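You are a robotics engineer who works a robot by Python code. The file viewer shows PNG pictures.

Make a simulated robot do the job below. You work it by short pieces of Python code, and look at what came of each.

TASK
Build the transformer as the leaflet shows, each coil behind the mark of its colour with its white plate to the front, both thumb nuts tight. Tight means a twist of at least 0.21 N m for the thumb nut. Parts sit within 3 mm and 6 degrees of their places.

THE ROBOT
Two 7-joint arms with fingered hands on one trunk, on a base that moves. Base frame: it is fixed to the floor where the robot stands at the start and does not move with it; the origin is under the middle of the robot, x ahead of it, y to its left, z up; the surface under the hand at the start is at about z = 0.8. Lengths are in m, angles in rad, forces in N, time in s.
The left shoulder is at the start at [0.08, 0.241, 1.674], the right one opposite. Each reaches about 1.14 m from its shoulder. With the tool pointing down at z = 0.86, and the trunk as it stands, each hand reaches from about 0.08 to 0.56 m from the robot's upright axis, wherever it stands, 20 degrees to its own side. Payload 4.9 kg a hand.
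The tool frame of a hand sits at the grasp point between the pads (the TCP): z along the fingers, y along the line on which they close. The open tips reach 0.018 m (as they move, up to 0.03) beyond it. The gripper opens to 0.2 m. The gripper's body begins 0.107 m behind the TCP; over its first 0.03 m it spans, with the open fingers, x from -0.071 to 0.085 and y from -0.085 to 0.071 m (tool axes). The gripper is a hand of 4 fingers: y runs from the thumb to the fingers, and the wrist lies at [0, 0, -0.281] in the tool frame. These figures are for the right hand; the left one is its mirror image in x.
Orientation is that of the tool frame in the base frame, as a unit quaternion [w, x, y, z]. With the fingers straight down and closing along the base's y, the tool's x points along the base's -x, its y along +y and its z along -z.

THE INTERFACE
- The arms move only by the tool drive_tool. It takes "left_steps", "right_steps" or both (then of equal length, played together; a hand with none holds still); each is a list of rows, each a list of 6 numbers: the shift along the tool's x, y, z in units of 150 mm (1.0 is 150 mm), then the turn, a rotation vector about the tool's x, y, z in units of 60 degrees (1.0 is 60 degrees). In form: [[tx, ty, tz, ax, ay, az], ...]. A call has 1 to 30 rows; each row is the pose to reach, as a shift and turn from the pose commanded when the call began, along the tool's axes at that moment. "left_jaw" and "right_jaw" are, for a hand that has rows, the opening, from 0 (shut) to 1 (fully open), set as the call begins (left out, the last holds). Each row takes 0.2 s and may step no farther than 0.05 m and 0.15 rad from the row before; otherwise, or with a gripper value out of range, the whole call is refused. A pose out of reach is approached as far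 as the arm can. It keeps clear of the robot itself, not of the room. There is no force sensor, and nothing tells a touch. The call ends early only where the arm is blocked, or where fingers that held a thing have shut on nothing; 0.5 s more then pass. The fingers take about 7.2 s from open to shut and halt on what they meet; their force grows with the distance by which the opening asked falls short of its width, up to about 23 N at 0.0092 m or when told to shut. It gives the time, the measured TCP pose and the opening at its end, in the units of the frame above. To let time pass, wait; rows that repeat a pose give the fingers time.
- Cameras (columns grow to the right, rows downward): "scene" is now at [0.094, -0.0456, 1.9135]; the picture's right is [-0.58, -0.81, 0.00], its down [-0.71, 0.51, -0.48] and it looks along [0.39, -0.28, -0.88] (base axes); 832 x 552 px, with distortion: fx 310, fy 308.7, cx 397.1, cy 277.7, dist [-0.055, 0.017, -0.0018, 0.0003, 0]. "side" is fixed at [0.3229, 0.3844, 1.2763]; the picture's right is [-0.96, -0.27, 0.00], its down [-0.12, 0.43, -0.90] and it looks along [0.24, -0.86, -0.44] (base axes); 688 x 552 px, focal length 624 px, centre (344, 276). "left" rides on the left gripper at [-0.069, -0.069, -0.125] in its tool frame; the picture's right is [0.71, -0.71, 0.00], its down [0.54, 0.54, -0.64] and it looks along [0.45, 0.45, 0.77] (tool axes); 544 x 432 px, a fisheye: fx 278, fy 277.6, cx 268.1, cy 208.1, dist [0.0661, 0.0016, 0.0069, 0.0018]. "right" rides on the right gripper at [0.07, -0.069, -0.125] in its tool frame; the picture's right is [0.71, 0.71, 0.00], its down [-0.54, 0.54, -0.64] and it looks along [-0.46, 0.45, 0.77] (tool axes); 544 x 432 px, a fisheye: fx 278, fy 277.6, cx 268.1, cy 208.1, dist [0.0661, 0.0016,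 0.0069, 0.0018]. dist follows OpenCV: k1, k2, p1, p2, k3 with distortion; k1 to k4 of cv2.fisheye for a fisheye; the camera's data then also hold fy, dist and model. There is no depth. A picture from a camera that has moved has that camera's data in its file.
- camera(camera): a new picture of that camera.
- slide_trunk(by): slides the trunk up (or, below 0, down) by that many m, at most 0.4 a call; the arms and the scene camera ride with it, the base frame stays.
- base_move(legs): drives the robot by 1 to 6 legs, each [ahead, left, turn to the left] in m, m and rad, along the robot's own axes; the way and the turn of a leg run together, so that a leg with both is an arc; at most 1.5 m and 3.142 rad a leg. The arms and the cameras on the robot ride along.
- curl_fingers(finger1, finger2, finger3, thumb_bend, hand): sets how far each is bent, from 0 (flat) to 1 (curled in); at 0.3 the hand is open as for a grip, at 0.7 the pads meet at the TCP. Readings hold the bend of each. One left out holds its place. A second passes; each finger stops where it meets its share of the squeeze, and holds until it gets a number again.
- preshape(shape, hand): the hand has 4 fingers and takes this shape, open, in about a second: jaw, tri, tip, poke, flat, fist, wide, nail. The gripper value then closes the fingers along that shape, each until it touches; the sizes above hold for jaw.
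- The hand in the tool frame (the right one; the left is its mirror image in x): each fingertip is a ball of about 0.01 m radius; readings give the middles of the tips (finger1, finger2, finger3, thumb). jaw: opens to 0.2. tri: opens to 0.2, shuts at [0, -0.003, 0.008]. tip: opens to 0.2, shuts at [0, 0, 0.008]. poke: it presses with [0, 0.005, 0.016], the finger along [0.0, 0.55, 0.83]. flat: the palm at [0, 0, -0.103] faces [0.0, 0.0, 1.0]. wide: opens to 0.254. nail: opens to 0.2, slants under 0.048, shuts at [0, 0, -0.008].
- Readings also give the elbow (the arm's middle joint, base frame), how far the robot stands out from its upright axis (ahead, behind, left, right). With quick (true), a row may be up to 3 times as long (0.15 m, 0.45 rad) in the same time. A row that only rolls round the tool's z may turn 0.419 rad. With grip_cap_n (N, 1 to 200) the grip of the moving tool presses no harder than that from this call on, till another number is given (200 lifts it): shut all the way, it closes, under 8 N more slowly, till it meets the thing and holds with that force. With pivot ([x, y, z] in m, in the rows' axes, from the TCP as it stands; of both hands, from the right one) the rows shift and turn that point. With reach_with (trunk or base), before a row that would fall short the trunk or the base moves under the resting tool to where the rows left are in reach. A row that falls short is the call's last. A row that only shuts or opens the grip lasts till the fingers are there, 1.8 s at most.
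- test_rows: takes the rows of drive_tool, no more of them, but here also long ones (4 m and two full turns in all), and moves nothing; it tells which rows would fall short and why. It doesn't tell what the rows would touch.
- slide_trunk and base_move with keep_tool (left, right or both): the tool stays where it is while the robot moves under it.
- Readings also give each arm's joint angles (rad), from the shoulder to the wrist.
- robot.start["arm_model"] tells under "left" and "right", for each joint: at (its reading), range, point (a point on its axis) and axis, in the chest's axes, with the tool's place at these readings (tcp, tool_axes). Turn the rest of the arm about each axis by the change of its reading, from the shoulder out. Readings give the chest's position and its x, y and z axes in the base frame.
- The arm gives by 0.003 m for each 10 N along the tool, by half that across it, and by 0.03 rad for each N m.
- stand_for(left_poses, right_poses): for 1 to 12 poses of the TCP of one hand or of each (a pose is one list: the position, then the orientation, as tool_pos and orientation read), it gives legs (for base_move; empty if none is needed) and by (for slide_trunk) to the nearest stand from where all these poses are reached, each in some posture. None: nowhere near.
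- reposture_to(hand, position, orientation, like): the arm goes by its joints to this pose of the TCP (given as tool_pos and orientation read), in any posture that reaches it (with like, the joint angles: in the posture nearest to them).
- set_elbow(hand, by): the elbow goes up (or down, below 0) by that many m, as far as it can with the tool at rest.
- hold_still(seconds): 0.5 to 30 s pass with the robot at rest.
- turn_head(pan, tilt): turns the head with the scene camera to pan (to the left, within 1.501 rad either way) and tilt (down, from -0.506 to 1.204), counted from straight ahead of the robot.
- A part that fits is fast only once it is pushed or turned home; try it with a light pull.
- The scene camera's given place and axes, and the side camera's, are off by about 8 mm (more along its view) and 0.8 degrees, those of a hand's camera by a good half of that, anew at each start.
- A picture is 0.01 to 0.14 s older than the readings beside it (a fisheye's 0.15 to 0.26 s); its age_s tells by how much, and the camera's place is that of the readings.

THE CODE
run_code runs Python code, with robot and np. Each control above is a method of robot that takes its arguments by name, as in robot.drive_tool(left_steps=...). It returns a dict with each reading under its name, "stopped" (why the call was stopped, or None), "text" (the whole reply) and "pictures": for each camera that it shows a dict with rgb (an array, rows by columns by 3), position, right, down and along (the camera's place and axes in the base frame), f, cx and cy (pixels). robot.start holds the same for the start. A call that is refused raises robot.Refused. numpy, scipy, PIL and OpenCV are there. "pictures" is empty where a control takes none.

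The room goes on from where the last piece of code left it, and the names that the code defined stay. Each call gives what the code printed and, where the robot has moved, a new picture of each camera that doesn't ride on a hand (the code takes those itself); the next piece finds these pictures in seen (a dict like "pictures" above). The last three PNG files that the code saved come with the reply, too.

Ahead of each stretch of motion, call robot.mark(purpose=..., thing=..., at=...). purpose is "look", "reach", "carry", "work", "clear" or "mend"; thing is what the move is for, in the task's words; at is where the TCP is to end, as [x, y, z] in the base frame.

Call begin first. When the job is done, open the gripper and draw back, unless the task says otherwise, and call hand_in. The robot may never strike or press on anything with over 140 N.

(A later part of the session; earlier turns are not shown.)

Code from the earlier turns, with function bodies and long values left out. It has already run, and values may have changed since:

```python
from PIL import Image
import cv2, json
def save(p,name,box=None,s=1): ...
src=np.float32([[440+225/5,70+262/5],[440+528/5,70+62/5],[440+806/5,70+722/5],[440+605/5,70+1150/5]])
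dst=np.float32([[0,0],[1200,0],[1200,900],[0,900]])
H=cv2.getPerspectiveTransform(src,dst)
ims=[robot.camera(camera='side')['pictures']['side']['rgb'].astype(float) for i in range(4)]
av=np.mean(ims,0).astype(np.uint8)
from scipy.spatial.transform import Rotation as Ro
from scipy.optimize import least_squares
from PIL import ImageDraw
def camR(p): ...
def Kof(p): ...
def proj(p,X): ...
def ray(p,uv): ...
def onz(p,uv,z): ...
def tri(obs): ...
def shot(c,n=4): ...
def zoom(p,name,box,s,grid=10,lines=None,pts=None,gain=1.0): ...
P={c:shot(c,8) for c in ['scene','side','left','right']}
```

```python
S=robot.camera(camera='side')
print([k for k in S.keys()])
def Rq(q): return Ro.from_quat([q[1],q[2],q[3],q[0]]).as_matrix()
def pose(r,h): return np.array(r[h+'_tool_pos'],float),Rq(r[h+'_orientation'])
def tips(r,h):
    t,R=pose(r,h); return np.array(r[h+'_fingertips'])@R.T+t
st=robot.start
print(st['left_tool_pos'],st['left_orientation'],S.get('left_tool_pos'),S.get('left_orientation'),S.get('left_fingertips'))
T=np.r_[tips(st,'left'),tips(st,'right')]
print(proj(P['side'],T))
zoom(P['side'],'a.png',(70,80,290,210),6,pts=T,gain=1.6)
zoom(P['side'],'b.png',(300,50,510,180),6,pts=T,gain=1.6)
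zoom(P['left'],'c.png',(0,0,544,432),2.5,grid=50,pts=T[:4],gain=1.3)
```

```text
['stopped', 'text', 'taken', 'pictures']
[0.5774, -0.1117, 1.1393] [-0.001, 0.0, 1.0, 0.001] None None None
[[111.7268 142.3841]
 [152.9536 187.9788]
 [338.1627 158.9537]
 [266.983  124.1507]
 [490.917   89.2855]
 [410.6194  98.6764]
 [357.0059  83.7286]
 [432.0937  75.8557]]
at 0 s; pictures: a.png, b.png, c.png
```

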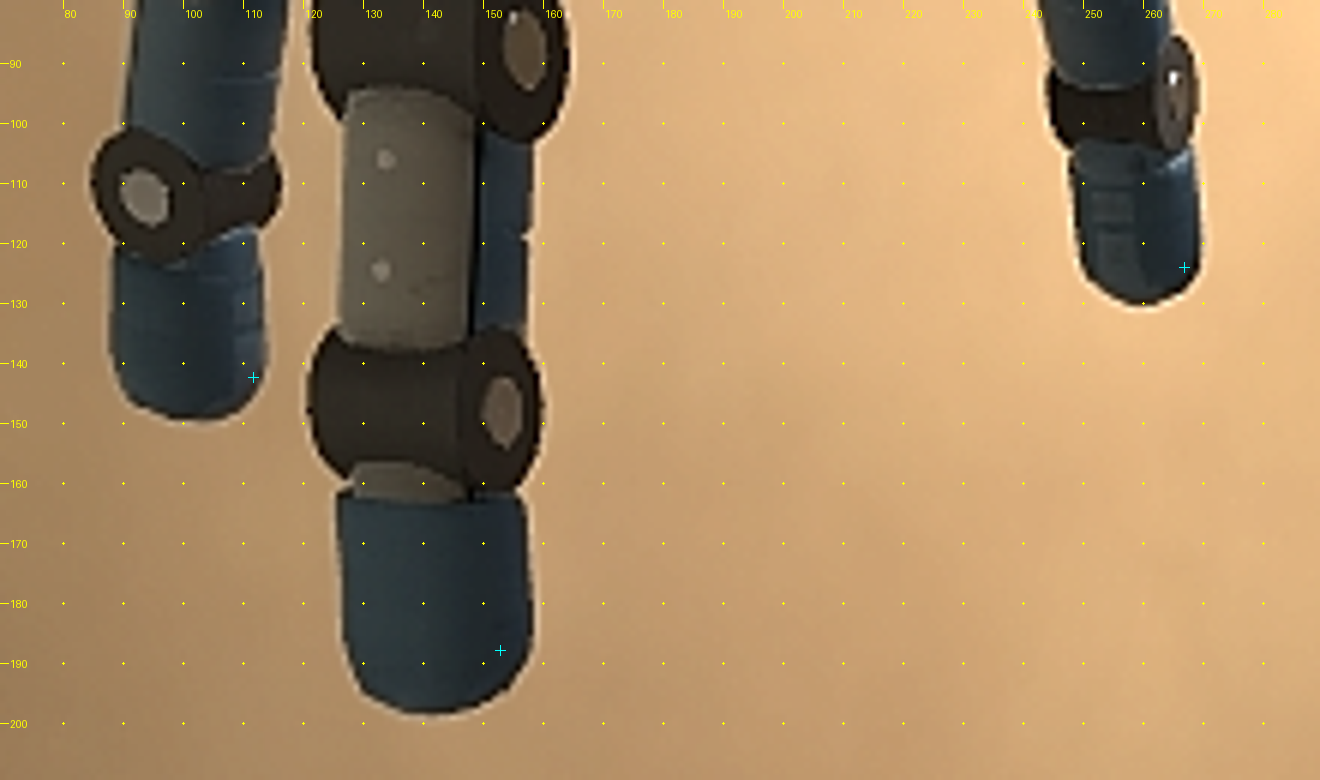

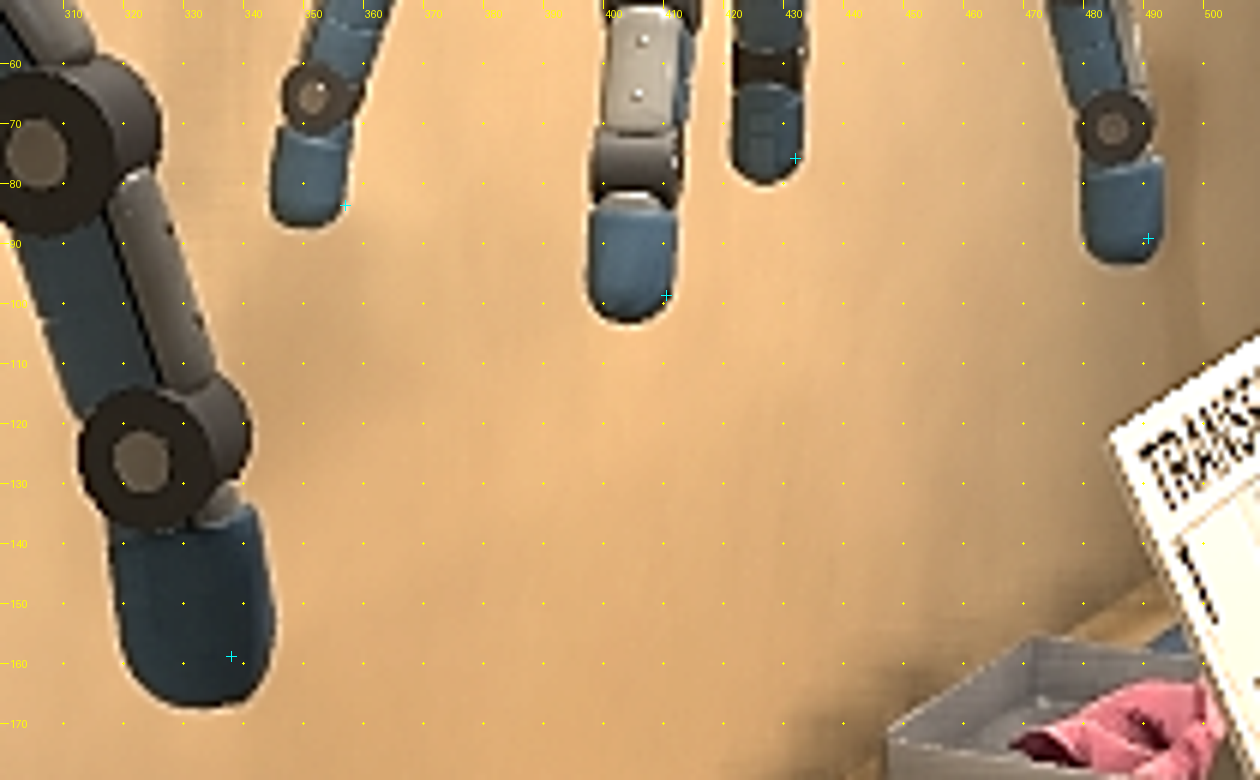

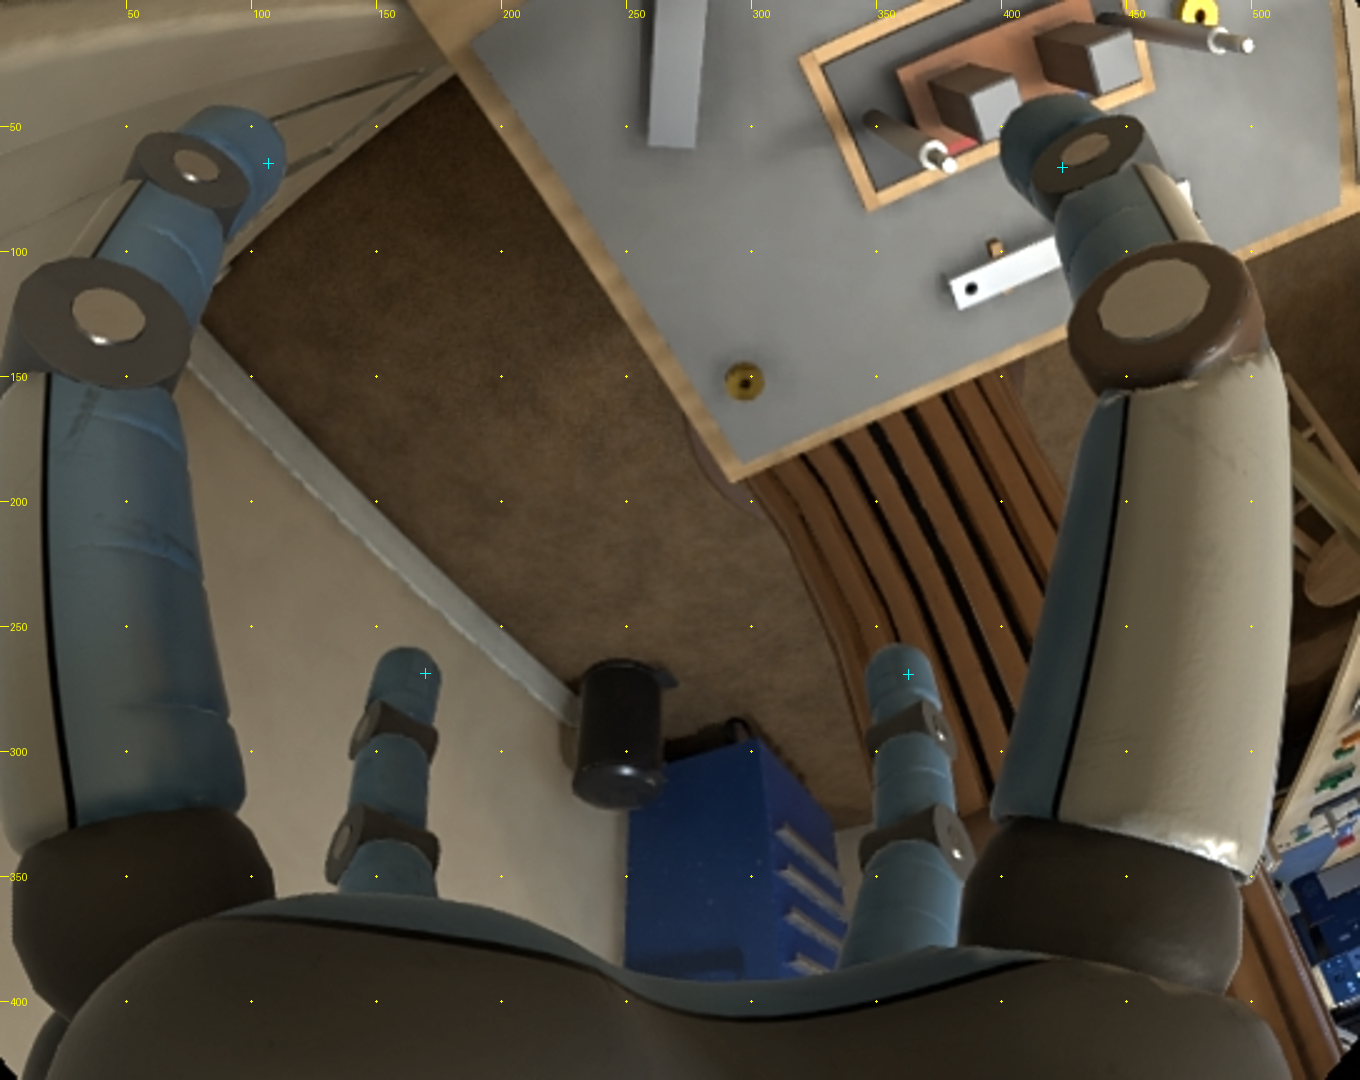

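```python
IM={c+'0':(c,P[c]) for c in P}
OBS=[]
def add(im,d,s=0.5):
    for k,uv in d.items(): OBS.append((im,k,np.array(uv,float),s))
add('side0',dict(nutA=(352.1,485.2),nutB=(415.5,296.5),hL=(429.7,392.5),hR=(479,329.8),oFL=(353.3,400.3),oBL=(279,373.5),oFR=(428.5,321),iFL=(350.2,393),iBL=(290,371.3),iFR=(420,321.7),pL=(325,280.7),pR=(390.3,234.5),
 rFL=(270,309),rBL=(249.8,294),rBR=(283,283),rFR=(303.5,297.8),bBL=(366.5,247.3),bBR=(383.5,236.3),bFR=(411.5,243.8),mBL=(118.7,419.7),mBR=(356.5,253.3),
 y1=(226.3,404.8),y2=(249.3,398.3),y3=(225,355.3),y4=(203.3,360.3),
 c1FL=(349.3,307),c1BL=(330.5,301.8),c1BR=(342.5,292.3),c1FR=(361.2,297.2),c2FL=(376.5,284.3),c2BL=(358.5,279.7),c2BR=(368.5,271.5),c2FR=(386.7,276)))
add('scene0',dict(nutA=(343.9,354.1),nutB=(429.6,294.6),hL=(389.5,339.2),hR=(431,324.3),oFL=(371.8,325.6),oBL=(362.7,301.7),oFR=(424.5,307.5),pL=(371,296.7),pR=(415,282),
 rBL=(371.3,268.5),rBR=(385,268.7),rFR=(384.7,280.3),rFL=(370.3,280.3),bBL=(429.3,263.7),bBR=(441.7,260.3),bFR=(446.7,271.3),bFL=(434,275),mBL=(316.7,292),mFL=(340.7,378.5),mBR=(439.7,253)))
add('left0',dict(nutA=(297.7,152.8),nutB=(479.8,5.8),hL=(388,114.8),oFL=(347,84.3),oBL=(318.8,22.7),oFR=(461.5,35),iFL=(350,76.5),iBL=(327.7,25.8),pL=(379.3,65.6),pR=(498.7,17.7),mFL=(296,185.5),y1=(258.7,57.3),y2=(277.3,58.7),
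 c1BL=(387.3,36.3),c1BR=(404.7,29.5),c1FL=(393.7,56.3),c2BL=(434.7,17.7),c2BR=(451,11),c2FL=(440,37.7),c2FR=(456,30.7)))
add('right0',dict(nutB=(370.3,145.7),oFL=(412.8,225),oBL=(370.5,242),oFR=(394,151),oBR=(339.8,173.7),iFL=(408.3,224),iBL=(372.8,237.7),iFR=(391,157.3),pR=(394,218.6),
 rBR=(323.7,239.7),rFR=(350.5,237.3),rFL=(348,254.5),rBL=(323,257),bBR=(292.7,137),bFR=(326,123.7),bFL=(338,153),bBL=(306,166)),0.7)
KNOWN={}
for i,uv in enumerate([(100.8,138.3),(142.3,184.8),(332.3,155.5),(259.3,120.8),(486.5,87.3),(404.6,96.7),(350.7,81.6),(427.2,74.5)]):
    KNOWN['t%d'%i]=T[i]; add('side0',{'t%d'%i:uv},1.0)
LEVEL=[['nutA','nutB'],['hL','hR'],['oFL','oBL','oFR','oBR','iFL','iBL','iFR'],['pL','pR'],['rFL','rBL','rBR','rFR','bBL','bBR','bFR','bFL'],['mBL','mBR','mFL'],['y1','y2','y3','y4'],['c1FL','c1BL','c1BR','c1FR','c2FL','c2BL','c2BR','c2FR']]
CAMS=['scene','side','left','right']
COR={c:np.zeros(6) for c in CAMS}
def fix(p,c,cor=None):
    d=COR[c] if cor is None else cor
    R=camR(p); q=dict(p); q['position']=np.array(p['position'])+R@d[:3]
    R2=R@Ro.from_rotvec(d[3:]).as_matrix(); q['right'],q['down'],q['along']=R2.T
    return q
PTS={}
EXTRA=[]
def BA(verbose=True):
    names=sorted({o[1] for o in OBS if o[1] not in KNOWN})
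    for n in names:
        if n not in PTS:
            ob=[(fix(IM[o[0]][1],IM[o[0]][0]),o[2]) for o in OBS if o[1]==n]
            PTS[n]=tri(ob)[0] if len(ob)>1 else onz(ob[0][0],ob[0][1],0.85)[0]
    ims=sorted({o[0] for o in OBS})
    jit=[i for i in ims if IM[i][0]!='side']
    x0=np.concatenate([COR[c] for c in CAMS]+[PTS[n] for n in names]+[np.zeros(6*len(jit))])
    by={i:[o for o in OBS if o[0]==i] for i in ims}
    n0=24+3*len(names)
    def f(x,det=False):
        cor={c:x[6*i:6*i+6] for i,c in enumerate(CAMS)}
        X=dict(KNOWN); X.update({n:x[24+3*i:27+3*i] for i,n in enumerate(names)})
        r=[];D={}
        for im in ims:
            c,p=IM[im]; d=cor[c]
            if im in jit:
                j=x[n0+6*jit.index(im):][:6]; d=d+j; r.append(j/np.array([.0003]*3+[.001]*3))
            q=fix(p,c,d)
            e=proj(q,[X[o[1]] for o in by[im]])-np.array([o[2] for o in by[im]])
            D[im]={o[1]:np.round(v,1) for o,v in zip(by[im],e)}
            r.append((e/np.array([o[3] for o in by[im]])[:,None]).ravel())
        for c in CAMS:
            k=1 if c in('scene','side') else .6
            r.append(cor[c]/(k*np.array([.005,.005,.008,.009,.009,.009])))
        for L in LEVEL:
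            z=np.array([X[n][2] for n in L if n in X]); r.append((z-z.mean())/.0002)
        for g in EXTRA: r.append(np.atleast_1d(g(X)))
        return D if det else np.concatenate(r)
    s=least_squares(f,x0,loss='soft_l1',f_scale=2,x_scale=.01)
    x=s.x
    for i,c in enumerate(CAMS): COR[c]=x[6*i:6*i+6]
    C=np.sqrt(np.diag(np.linalg.pinv(s.jac.T@s.jac)))
    for i,n in enumerate(names): PTS[n]=x[24+3*i:27+3*i]
    if verbose:
        for i,c in enumerate(CAMS): print(c,COR[c],C[6*i:6*i+6])
        for i,n in enumerate(names): print(n,PTS[n],C[24+3*i:27+3*i])
    for im,d in f(x,True).items():
        print(im,'rms %.2f'%np.sqrt(np.mean([v@v for v in d.values()])),{k:v.tolist() for k,v in d.items() if np.abs(v).max()>1.0})
BA()
```

```text
scene [-0.001   0.0012 -0.0108 -0.0029  0.0027  0.009 ] [0.0042 0.0043 0.004  0.0039 0.0037 0.0032]
side [0.0015 0.0019 0.0089 0.001  0.0068 0.0034] [0.0016 0.0013 0.0023 0.0018 0.0021 0.0026]
left [ 0.0047 -0.0026  0.0027 -0.0062  0.0064  0.0035] [0.0017 0.0021 0.0018 0.0042 0.0037 0.003 ]
right [ 0.0011  0.0026 -0.0034 -0.0054  0.0022  0.0006] [0.0025 0.0024 0.0027 0.0039 0.0038 0.0037]
bBL [ 0.5312 -0.5188  0.8699] [0.0013 0.0029 0.0015]
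bBR [ 0.5137 -0.5702  0.8699] [0.0013 0.003  0.0015]
bFL [ 0.4808 -0.5016  0.8699] [0.0015 0.0028 0.0015]
bFR [ 0.4638 -0.5526  0.8699] [0.0012 0.0029 0.0015]
c1BL [ 0.5179 -0.2722  0.903 ] [0.0011 0.0022 0.0014]
c1BR [ 0.51   -0.2968  0.903 ] [0.0011 0.0022 0.0014]
c1FL [ 0.4917 -0.2644  0.903 ] [0.0011 0.0021 0.0014]
c1FR [ 0.4838 -0.2916  0.903 ] [0.0012 0.0026 0.0014]
c2BL [ 0.4987 -0.3388  0.903 ] [0.0011 0.0024 0.0014]
c2BR [ 0.4918 -0.3639  0.903 ] [0.0011 0.0024 0.0014]
c2FL [ 0.4726 -0.3316  0.903 ] [0.0011 0.0023 0.0014]
c2FR [ 0.4654 -0.3573  0.903 ] [0.0011 0.0024 0.0014]
hL [ 0.383  -0.2187  0.8293] [0.0013 0.0021 0.0018]
hR [ 0.3384 -0.3763  0.8293] [0.0014 0.0028 0.0018]
iBL [ 0.5598 -0.2315  0.8177] [0.0014 0.0022 0.0017]
iFL [ 0.4755 -0.2079  0.8177] [0.0013 0.0021 0.0017]
iFR [ 0.4218 -0.3957  0.8178] [0.0013 0.0027 0.0017]
mBL [ 0.718  -0.0981  0.8125] [0.0022 0.0025 0.0022]
mBR [ 0.5713 -0.6156  0.8125] [0.0017 0.0042 0.0022]
mFL [ 0.3724 -0.      0.8125] [0.002  0.0021 0.0022]
nutA [ 0.4336 -0.0556  0.8284] [0.0014 0.0018 0.0017]
nutB [ 0.438  -0.4503  0.8285] [0.0012 0.0027 0.0017]
oBL [ 0.5717 -0.2241  0.8177] [0.0014 0.0021 0.0017]
oBR [ 0.514  -0.4329  0.8177] [0.0018 0.0029 0.0017]
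oFL [ 0.4685 -0.196   0.8177] [0.0013 0.0021 0.0017]
oFR [ 0.4107 -0.4029  0.8177] [0.0013 0.0026 0.0017]
pL [ 0.5131 -0.2351  0.9489] [0.0011 0.002  0.0012]
pR [ 0.4687 -0.394   0.9488] [0.001  0.0024 0.0012]
rBL [ 0.6487 -0.321   0.8698] [0.0015 0.0025 0.0015]
rBR [ 0.6159 -0.3639  0.8699] [0.0014 0.0025 0.0015]
rFL [ 0.6063 -0.2884  0.8699] [0.0014 0.0024 0.0015]
rFR [ 0.5737 -0.3303  0.8699] [0.0013 0.0025 0.0015]
y1 [ 0.597  -0.1268  0.8366] [0.0014 0.002  0.0017]
y2 [ 0.5767 -0.1443  0.8366] [0.0014 0.002  0.0017]
y3 [ 0.6404 -0.2175  0.8366] [0.0017 0.0025 0.0017]
y4 [ 0.6615 -0.2002  0.8366] [0.0018 0.0025 0.0017]
left0 rms 0.34 {}
right0 rms 0.43 {}
scene0 rms 0.25 {}
side0 rms 0.43 {'t0': [0.4, 1.1]}
at 0 s; pictures: none, as the robot has not moved
```

```python
F={c:fix(P[c],c) for c in P}
O=(PTS['pL']+PTS['pR'])/2; O[2]=0
U=PTS['pR']-PTS['pL']; U[2]=0; U/=np.linalg.norm(U); V=np.array([-U[1],U[0],0]); Z=np.array([0,0,1.])
RW=np.array([U,V,Z]).T
W=lambda X:(np.array(X)-O)@RW
B=lambda w:np.array(w)@RW.T+O
print(O,U,V,np.degrees(np.arctan2(V[1],V[0])))
for k in PTS: print(k,W(PTS[k]),end='; ')
print()
print('wall side',W(onz(F['side'],[(100,401),(209,330),(367,225)],0.8025)))
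print('wall right',W(onz(F['right'],[(115,0),(200,120),(328,290)],0.8025)))
print('table corner',W(onz(F['side'],[(77,420)],0.8025)), W(onz(F['left'],[(292.7,192.5)],0.8025)))
print('leaflet base',W(onz(F['side'],[(560,300),(601,214),(467,257),(446,275)],0.8025)))
d=ray(F['side'],(485,122))[0]
for s in np.arange(.85,1.1,.04): print(W(F['side']['position']+s*d))
print('hands',W(st['left_tool_pos']),W(st['right_tool_pos']))
print('red hole',W(onz(F['side'],[(261.7,295),(280.3,288.3),(291.3,296.2),(272.7,302.7)],0.8699)))
print('blue hole',W(onz(F['right'],[(303.5,141.7),(321.5,134),(328.3,149.7),(310.5,157)],0.8699)))
print('lamp')
for uv in [(320,92),(306,45),(560,45)]:
    d=ray(F['scene'],uv)[0]; o=F['scene']['position']
    print([W(o+d*(v-W(o)[1])/(d@V)) for v in (0,0.1,0.2)])
zoom(P['side'],'a.png',(60,0,360,210),4,grid=20,gain=2)
zoom(P['side'],'b.png',(330,0,520,110),6,grid=20,gain=2)
zoom(P['scene'],'c.png',(250,110,560,330),4,grid=20,gain=1.3)
```

```text
[ 0.4909 -0.3146  0.    ] [-0.2692 -0.9631  0.    ] [ 0.9631 -0.2692  0.    ] -15.615868847306235
bBL [0.1859 0.0938 0.8699]; bBR [0.2401 0.0908 0.8699]; bFL [0.1828 0.0406 0.8699]; bFR [0.2366 0.038  0.8699]; c1BL [-0.0481  0.0146  0.903 ]; c1BR [-0.0222  0.0137  0.903 ]; c1FL [-0.0485 -0.0127  0.903 ]; c1FR [-0.0202 -0.013   0.903 ]; c2BL [0.0212 0.0141 0.903 ]; c2BR [0.0473 0.0142 0.903 ]; c2FL [ 0.0213 -0.013   0.903 ]; c2FR [ 0.0481 -0.013   0.903 ]; hL [-0.0633 -0.1298  0.8293]; hR [ 0.1006 -0.1302  0.8293]; iBL [-0.0985  0.044   0.8177]; iFL [-0.0985 -0.0435  0.8177]; iFR [ 0.0968 -0.0447  0.8178]; mBL [-0.2696  0.1604  0.8125]; mBR [0.2682 0.1585 0.8125]; mFL [-0.271  -0.1988  0.8125]; nutA [-0.234  -0.1249  0.8284]; nutB [ 0.145  -0.0144  0.8285]; oBL [-0.1089  0.0535  0.8177]; oBR [0.1078 0.0541 0.8177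]; oFL [-0.1081 -0.0534  0.8177]; oFR [ 0.1067 -0.0534  0.8177]; pL [-0.0825  0.      0.9489]; pR [0.0825 0.     0.9488]; rBL [-0.0363  0.1537  0.8698]; rBR [0.0138 0.1336 0.8699]; rFL [-0.0562  0.1041  0.8699]; rFR [-0.0072  0.084   0.8699]; y1 [-0.2094  0.0516  0.8366]; y2 [-0.1871  0.0368  0.8366]; y3 [-0.1337  0.1179  0.8366]; y4 [-0.1561  0.1336  0.8366]; 
wall side [[-0.2495  0.2185  0.8025]
 [-0.0565  0.2179  0.8025]
 [ 0.4219  0.2219  0.8025]]
wall right [[ 0.5512  0.2154  0.8025]
 [ 0.316   0.2208  0.8025]
 [-0.2682  0.2183  0.8025]]
table corner [[-0.2871  0.2125  0.8025]] [[-0.2874 -0.2181  0.8025]]
leaflet base [[ 0.2968 -0.1953  0.8025]
 [ 0.7336 -0.1752  0.8025]
 [ 0.377  -0.0102  0.8025]
 [ 0.2882 -0.0062  0.8025]]
[ 0.1685 -0.0874  1.0935]
[ 0.2057 -0.0752  1.0851]
[ 0.2428 -0.063   1.0768]
[ 0.28   -0.0507  1.0684]
[ 0.3171 -0.0385  1.0601]
[ 0.3543 -0.0262  1.0518]
[ 0.3914 -0.014   1.0434]
hands [-0.2187  0.0287  1.1393] [0.3296 0.0843 1.1128]
red hole [[-0.0306  0.1373  0.8699]
 [-0.0013  0.1273  0.8699]
 [-0.0126  0.1005  0.8699]
 [-0.0406  0.1111  0.8699]]
blue hole [[0.2258 0.0797 0.8699]
 [0.2247 0.0508 0.8699]
 [0.1955 0.052  0.8699]
 [0.1968 0.0815 0.8699]]
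lamp
[array([-0.1036,  0.    ,  1.6647]), array([-0.0923,  0.1   ,  1.6087]), array([-0.0811,  0.2   ,  1.5527])]
[array([-0.1085, -0.    ,  1.7269]), array([-0.0984,  0.1   ,  1.6845]), array([-0.0882,  0.2   ,  1.642 ])]
[array([ 0.3126, -0.    ,  1.6635]), array([0.4143, 0.1   , 1.6073]), array([0.516, 0.2  , 1.551])]
at 0 s; pictures: a.png, b.png, c.png
```

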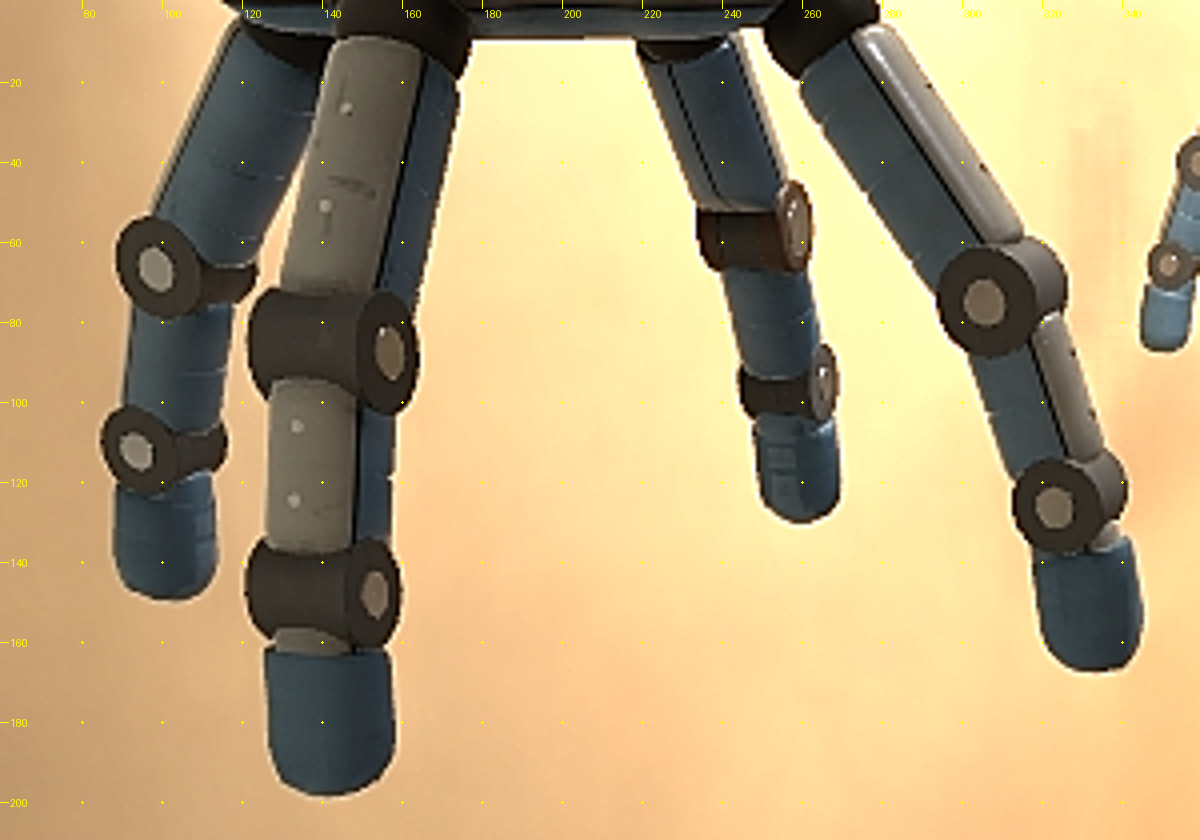

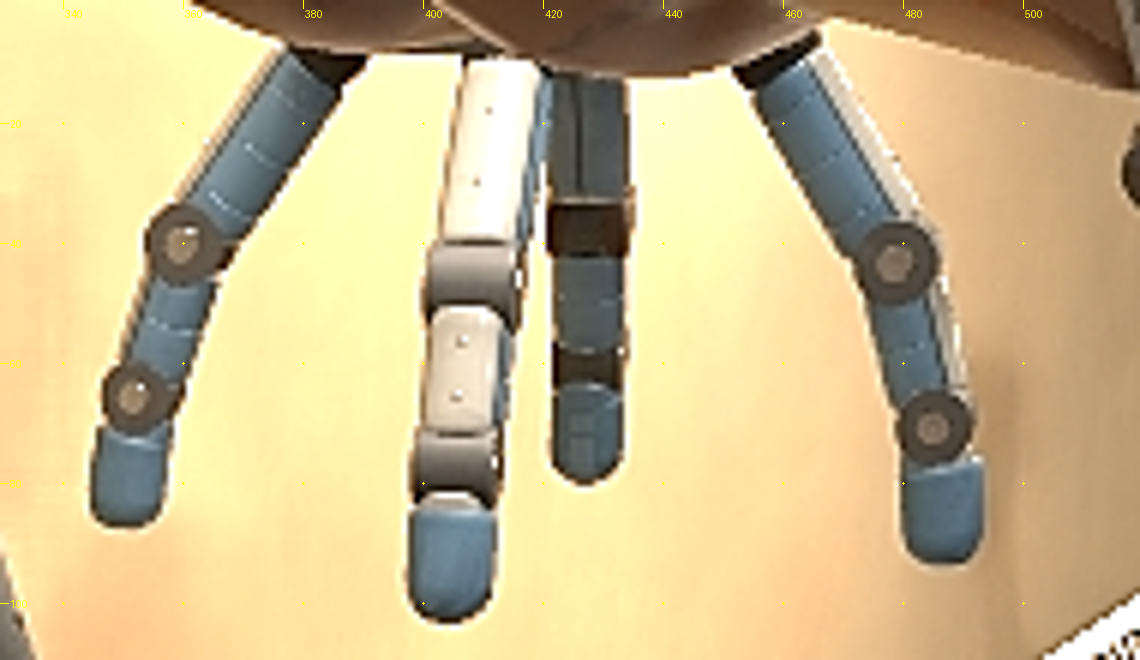

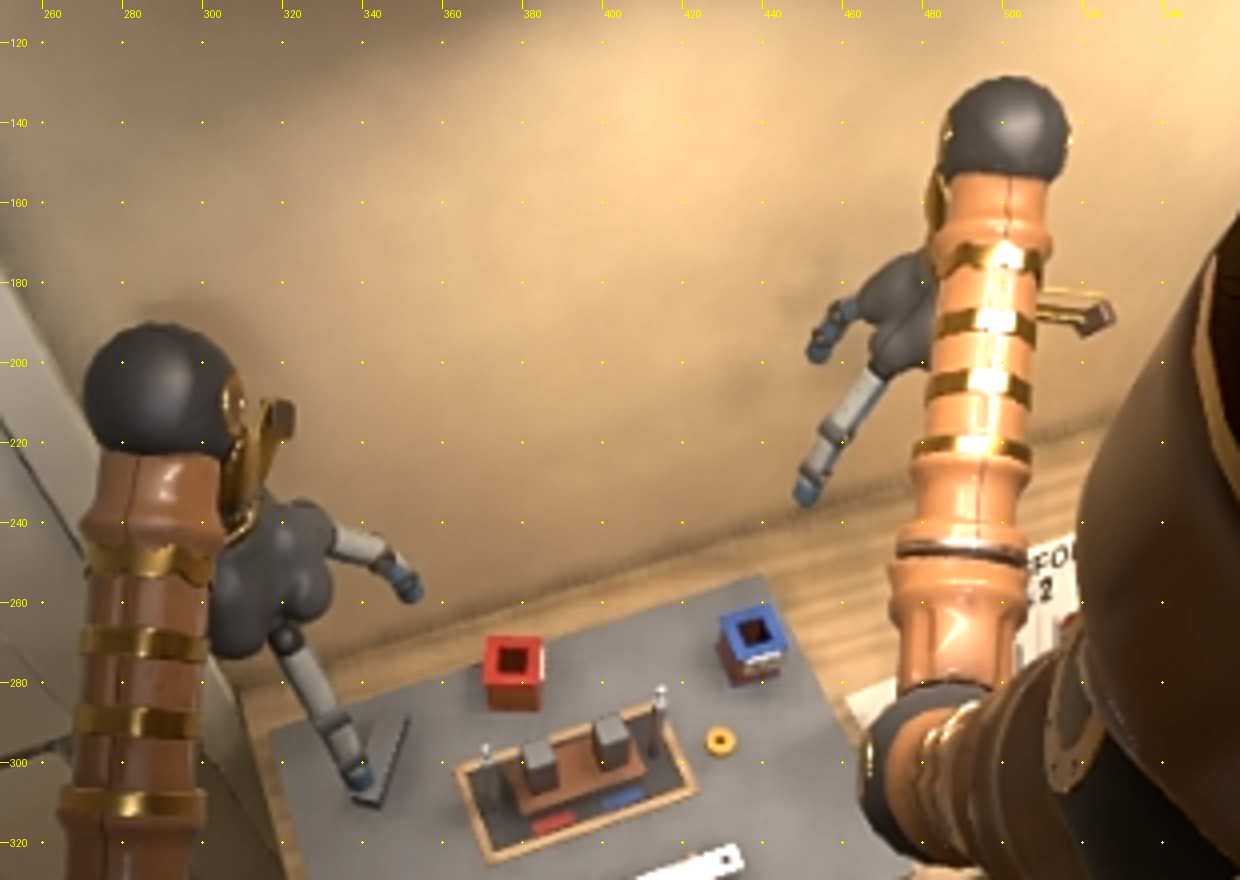

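```python
from scipy.spatial.transform import Slerp
from scipy.interpolate import PchipInterpolator
R0=np.diag([-1.,1,-1])
def Rt(phi,tau=0): return RW@Ro.from_euler('z',phi,degrees=True).as_matrix()@R0@Ro.from_euler('y',-tau,degrees=True).as_matrix()
CMD={h:(np.array(st[h+'_tool_pos'],float),R0.copy()) for h in('left','right')}
LAST=st
def torows(h,poses):
    t0,Rc=CMD[h]
    return [list(map(float,np.r_[Rc.T@(t-t0)/.15,Ro.from_matrix(Rc.T@R).as_rotvec()/(np.pi/3)])) for t,R in poses]
def path(h,keys,n=None,v=.03,w=.10):
    K=[CMD[h]]+list(keys)
    seg=[max(np.linalg.norm(K[i+1][0]-K[i][0])/v,Ro.from_matrix(K[i][1].T@K[i+1][1]).magnitude()/w,1e-3) for i in range(len(K)-1)]
    s=np.r_[0,np.cumsum(seg)]
    if n is None: n=int(min(30,max(2,np.ceil(s[-1]*1.5))))
    a=np.arange(1,n+1)/n; a=(3*a*a-2*a**3)*s[-1]; a=np.minimum(a,s[-1])
    pw=PchipInterpolator(s,np.array([W(k[0]) for k in K]))(a)
    Rs=Slerp(s,Ro.from_matrix([k[1] for k in K]))(a).as_matrix()
    return [(B(p),R) for p,R in zip(pw,Rs)]
def report(r,h='right'):
    t,R=pose(r,h)
    print('stopped',r['stopped'],'t',r['clock'],'| W',W(t),'err mm',1e3*RW.T@(t-CMD[h][0]),'rot err deg',np.degrees(RW.T@Ro.from_matrix(R@CMD[h][1].T).as_rotvec()))
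    print('  width',r[h+'_width'],'bend',r[h+'_bend'],'tips',r[h+'_fingertips'],'q',r[h+'_joint angles'],'elbow',W(r[h+'_elbow']))
def drive(right=None,left=None,jaw=None,**kw):
    global LAST
    a={}
    if right: a['right_steps']=torows('right',right)
    if left: a['left_steps']=torows('left',left)
    if jaw is not None: a['right_jaw']=float(jaw)
    r=robot.drive_tool(**a,**kw); LAST=r
    for h,p in(('right',right),('left',left)):
        if p: CMD[h]=p[-1]; report(r,h)
    if r['stopped']: print(r['text'])
    return r
def pin(w,phi,tau,zt=0.008):
    R=Rt(phi,tau); return (B(w)-R[:,2]*zt,R)
tests={'red':pin([-.0215,.119,.858],67.8,20),'redplace':pin([-.0346,0,.89],0,20),'redup':pin([-.0346,0,.97],0,20),'blue':pin([.2113,.066,.858],-3,-20),'blueup':pin([.15,.066,1.0],-3,-20),'blueplace':pin([.0346,0,.89],0,-20),
 'yoke':pin([-.172,.085,.826],12,0),'bar':pin([.019,-.13,.826],-45,0),'nutA':pin([-.234,-.125,.825],0,0),'postL':pin([-.0825,0,.96],150,0),'postL2':pin([-.0825,0,.96],-60,0)}
for k,p in tests.items():
    print(k,robot.test_rows(right_steps=torows('right',[p]),left_steps=torows('left',[(B([-.47,.03,1.12]),RW@Ro.from_euler('z',125,degrees=True).as_matrix()@R0)]))['text'])
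print('shelf',[W(onz(F['side'],[(349,348.5),(376,324.2)],z)) for z in (.84,.845)])
print('shoulder',[W(onz(F['side'],[(325.2,297),(389.6,249.3)],z)) for z in (.922,.927)])
```

```text
red every row is in reach
left fingertips at the last pose, as now bent (base frame): [[0.748, 0.167, 1.112], [0.608, 0.234, 1.112], [0.541, 0.094, 1.112], [0.681, 0.026, 1.112]]
right fingertips at the last pose, as now bent (base frame): [[0.529, -0.261, 0.821], [0.677, -0.238, 0.858], [0.691, -0.387, 0.895], [0.543, -0.411, 0.858]]
redplace every row is in reach
left fingertips at the last pose, as now bent (base frame): [[0.748, 0.167, 1.112], [0.608, 0.234, 1.112], [0.541, 0.094, 1.112], [0.681, 0.026, 1.112]]
right fingertips at the last pose, as now bent (base frame): [[0.527, -0.181, 0.853], [0.604, -0.309, 0.89], [0.472, -0.378, 0.927], [0.393, -0.25, 0.89]]
redup every row is in reach
left fingertips at the last pose, as now bent (base frame): [[0.748, 0.167, 1.112], [0.608, 0.234, 1.112], [0.541, 0.094, 1.112], [0.681, 0.026, 1.112]]
right fingertips at the last pose, as now bent (base frame): [[0.527, -0.181, 0.933], [0.604, -0.309, 0.97], [0.472, -0.378, 1.007], [0.393, -0.25, 0.97]]
blue every row is in reach
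left fingertips at the last pose, as now bent (base frame): [[0.748, 0.167, 1.112], [0.608, 0.234, 1.112], [0.541, 0.094, 1.112], [0.681, 0.026, 1.112]]
right fingertips at the last pose, as now bent (base frame): [[0.529, -0.437, 0.895], [0.6, -0.569, 0.858], [0.464, -0.631, 0.821], [0.392, -0.499, 0.858]]
blueup every row is in reach
left fingertips at the last pose, as now bent (base frame): [[0.748, 0.167, 1.112], [0.608, 0.234, 1.112], [0.541, 0.094, 1.112], [0.681, 0.026, 1.112]]
right fingertips at the last pose, as now bent (base frame): [[0.546, -0.378, 1.037], [0.616, -0.51, 1.0], [0.48, -0.572, 0.963], [0.409, -0.44, 1.0]]
blueplace every row is in reach
left fingertips at the last pose, as now bent (base frame): [[0.748, 0.167, 1.112], [0.608, 0.234, 1.112], [0.541, 0.094, 1.112], [0.681, 0.026, 1.112]]
right fingertips at the last pose, as now bent (base frame): [[0.508, -0.247, 0.927], [0.586, -0.375, 0.89], [0.453, -0.445, 0.853], [0.375, -0.316, 0.89]]
yoke every row is in reach
left fingertips at the last pose, as now bent (base frame): [[0.748, 0.167, 1.112], [0.608, 0.234, 1.112], [0.541, 0.094, 1.112], [0.681, 0.026, 1.112]]
right fingertips at the last pose, as now bent (base frame): [[0.625, -0.061, 0.826], [0.727, -0.177, 0.826], [0.611, -0.279, 0.826], [0.508, -0.163, 0.826]]
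bar every row is in reach
left fingertips at the last pose, as now bent (base frame): [[0.748, 0.167, 1.112], [0.608, 0.234, 1.112], [0.541, 0.094, 1.112], [0.681, 0.026, 1.112]]
right fingertips at the last pose, as now bent (base frame): [[0.455, -0.243, 0.826], [0.413, -0.391, 0.826], [0.265, -0.35, 0.826], [0.306, -0.2, 0.826]]
nutA every row is in reach
left fingertips at the last pose, as now bent (base frame): [[0.748, 0.167, 1.112], [0.608, 0.234, 1.112], [0.541, 0.094, 1.112], [0.681, 0.026, 1.112]]
right fingertips at the last pose, as now bent (base frame): [[0.462, 0.051, 0.825], [0.537, -0.083, 0.825], [0.403, -0.159, 0.825], [0.327, -0.024, 0.825]]
postL every row is in reach
left fingertips at the last pose, as now bent (base frame): [[0.748, 0.167, 1.112], [0.608, 0.234, 1.112], [0.541, 0.094, 1.112], [0.681, 0.026, 1.112]]
right fingertips at the last pose, as now bent (base frame): [[0.434, -0.31, 0.96], [0.436, -0.155, 0.96], [0.59, -0.157, 0.96], [0.589, -0.312, 0.96]]
postL2 every row is in reach
left fingertips at the last pose, as now bent (base frame): [[0.748, 0.167, 1.112], [0.608, 0.234, 1.112], [0.541, 0.094, 1.112], [0.681, 0.026, 1.112]]
right fingertips at the last pose, as now bent (base frame): [[0.618, -0.206, 0.96], [0.539, -0.339, 0.96], [0.406, -0.26, 0.96], [0.485, -0.127, 0.96]]
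shelf [array([[-0.045 , -0.0102,  0.84  ],
       [ 0.0256, -0.0109,  0.84  ]]), array([[-0.0517, -0.0141,  0.845 ],
       [ 0.0181, -0.0148,  0.845 ]])]
shoulder [array([[-0.0728,  0.0066,  0.922 ],
       [ 0.0916,  0.0052,  0.922 ]]), array([[-0.0806,  0.0015,  0.927 ],
       [ 0.0814,  0.0001,  0.927 ]])]
at 0 s; pictures: scene, side
```

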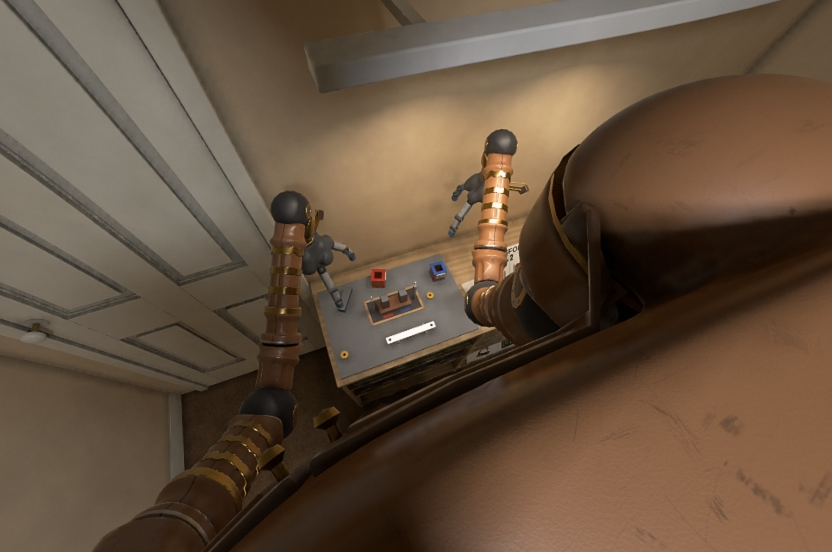

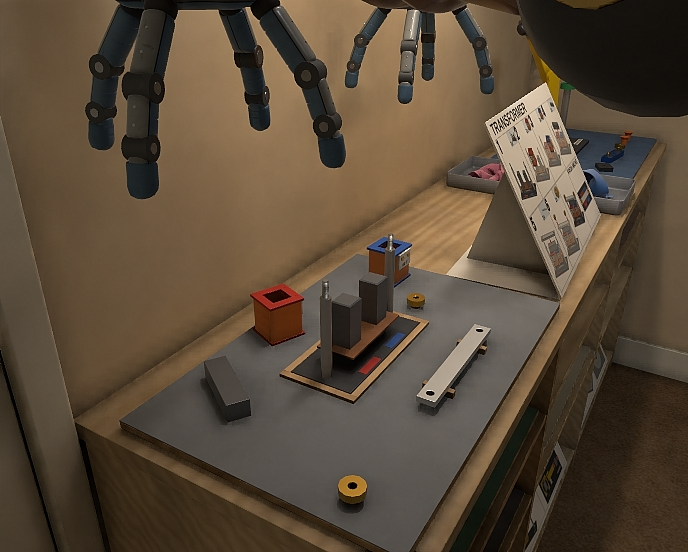

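```python
def mark(purpose,thing,p): robot.mark(purpose=purpose,thing=thing,at=[float(x) for x in p[0]])
k1=pin([.12,.075,1.05],82,12)
mark('reach','red coil',tests['red'])
pr=path('right',[pin([.24,.072,1.09],96,5),k1],n=13)
pl=path('left',[(B([-.47,.03,1.12]),Rt(125))],n=13)
r=drive(pr,pl,jaw=.72)
def look(tag,cams=('right','side'),n=6):
    out=[]
    for c in cams:
        p=shot(c,n); IM[c+tag]=(c,p); out.append(fix(p,c))
    RD[tag]=LAST
    return out
RD={'0':st}
h,s=look('1')
zoom(h,'a.png',(0,0,544,432),2.5,grid=50,pts=list(PTS.values())+list(tips(r,'right')),gain=1.2)
```

```text
stopped None t 3.9 | W [0.1182 0.0716 1.0579] err mm [-1.5274 -1.7849  0.0748] rot err deg [-0.1517 -0.0739 -0.0527]
  width 0.1431 bend [0.41, 0.41, 0.41, 0.42] tips [[0.0818, 0.0003, 0.0084], [-0.0003, 0.0825, 0.0082], [-0.082, -0.0002, 0.008], [0.0006, -0.0824, 0.0094]] q [0.634, -0.023, -0.192, 1.96, 0.002, -1.724, -1.602] elbow [ 0.0433 -0.3826  1.2253]
stopped None t 3.9 | W [-0.4696  0.0277  1.1196] err mm [ 0.4469 -2.2767 -0.4   ] rot err deg [ 0.2072  0.098  -0.2711]
  width 0.2001 bend [0.3, 0.3, 0.3, 0.3] tips [[-0.1103, -0.0005, 0.0083], [-0.0004, 0.1099, 0.0083], [0.1097, -0.0003, 0.0078], [0.0008, -0.1097, 0.0081]] q [0.119, 0.339, -0.396, 1.696, 0.14, -2.0, 2.222] elbow [-0.4779 -0.3681  1.2643]
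at 4 s; pictures: scene, side, a.png
```

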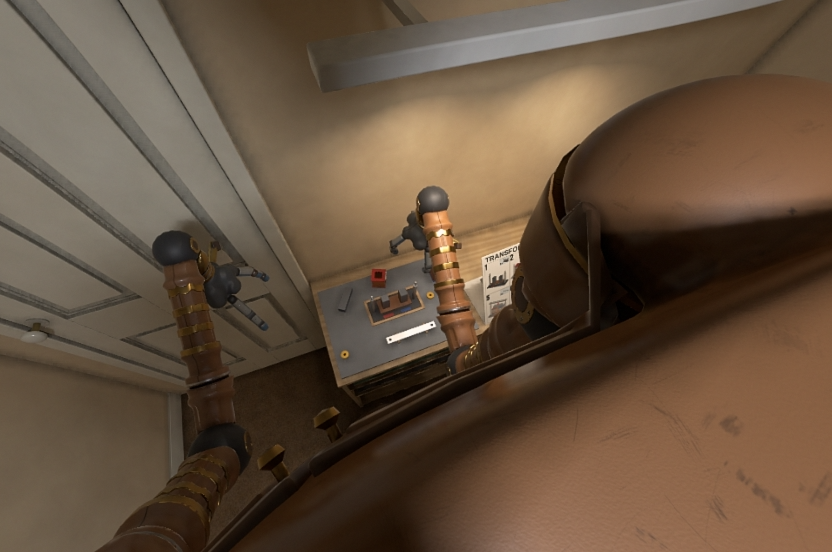

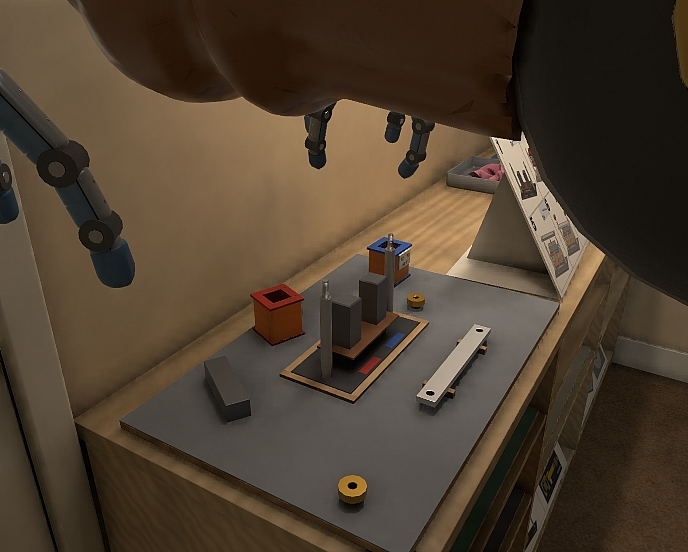

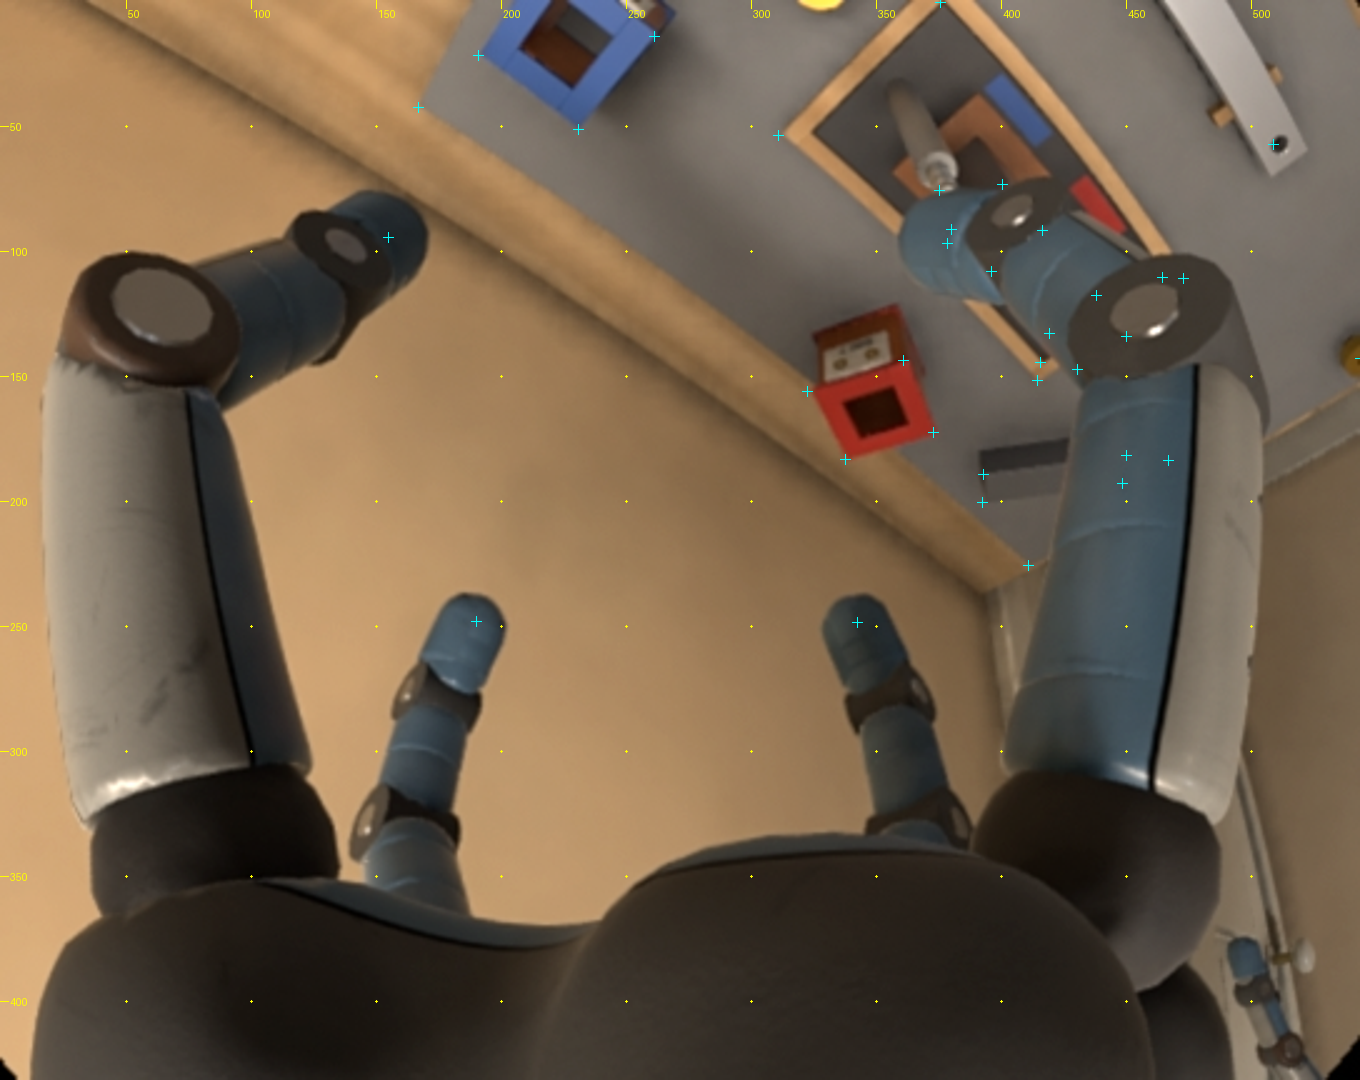

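```python
print(r['text'])
zoom(h,'a.png',(300,0,540,190),5.5,gain=1.2)
zoom(h,'b.png',(160,0,290,70),8,gain=1.2)
zoom(s,'c.png',(290,90,450,190),7,gain=2,pts=tips(r,'right'))
```

```text
clock: 3.9
left_tool_pos: [0.644, 0.1302, 1.1196]
left_orientation: [0.002, -0.166, 0.986, 0.0]
left_width: 0.2001
left_shape: jaw
left_bend: [0.3, 0.3, 0.3, 0.3]
left_fingertips: [[-0.1103, -0.0005, 0.0083], [-0.0004, 0.1099, 0.0083], [0.1097, -0.0003, 0.0078], [0.0008, -0.1097, 0.0081]]
left_joint angles: [0.119, 0.339, -0.396, 1.696, 0.14, -2.0, 2.222]
left_elbow: [0.265, 0.2448, 1.2643]
right_tool_pos: [0.528, -0.4477, 1.0579]
right_orientation: [0.101, 0.204, 0.974, -0.022]
right_width: 0.1431
right_shape: jaw
right_bend: [0.41, 0.41, 0.41, 0.42]
right_fingertips: [[0.0818, 0.0003, 0.0084], [-0.0003, 0.0825, 0.0082], [-0.082, -0.0002, 0.008], [0.0006, -0.0824, 0.0094]]
right_joint angles: [0.634, -0.023, -0.192, 1.96, 0.002, -1.724, -1.602]
right_elbow: [0.1108, -0.2533, 1.2253]
left joints allow a turn about the tool's z of: [5.934, -0.873]
right joints allow a turn about the tool's z of: [4.538, -1.396]
trunk travel left (down, up): [-0.691, 0.149]
robot x, y, heading: [-0.0019, -0.0001, 0.001]
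stands out: [0.762, 0.3, 0.327, 0.549]
chest position: [0.0051, -0.0013, 1.6738]
chest axes: [[1.0, 0.0, -0.0032], [0.0, 1.0, 0.0006], [0.0032, -0.0006, 1.0]]
head pan, tilt: [-0.621, 1.063]
at 4 s; pictures: a.png, b.png, c.png
```

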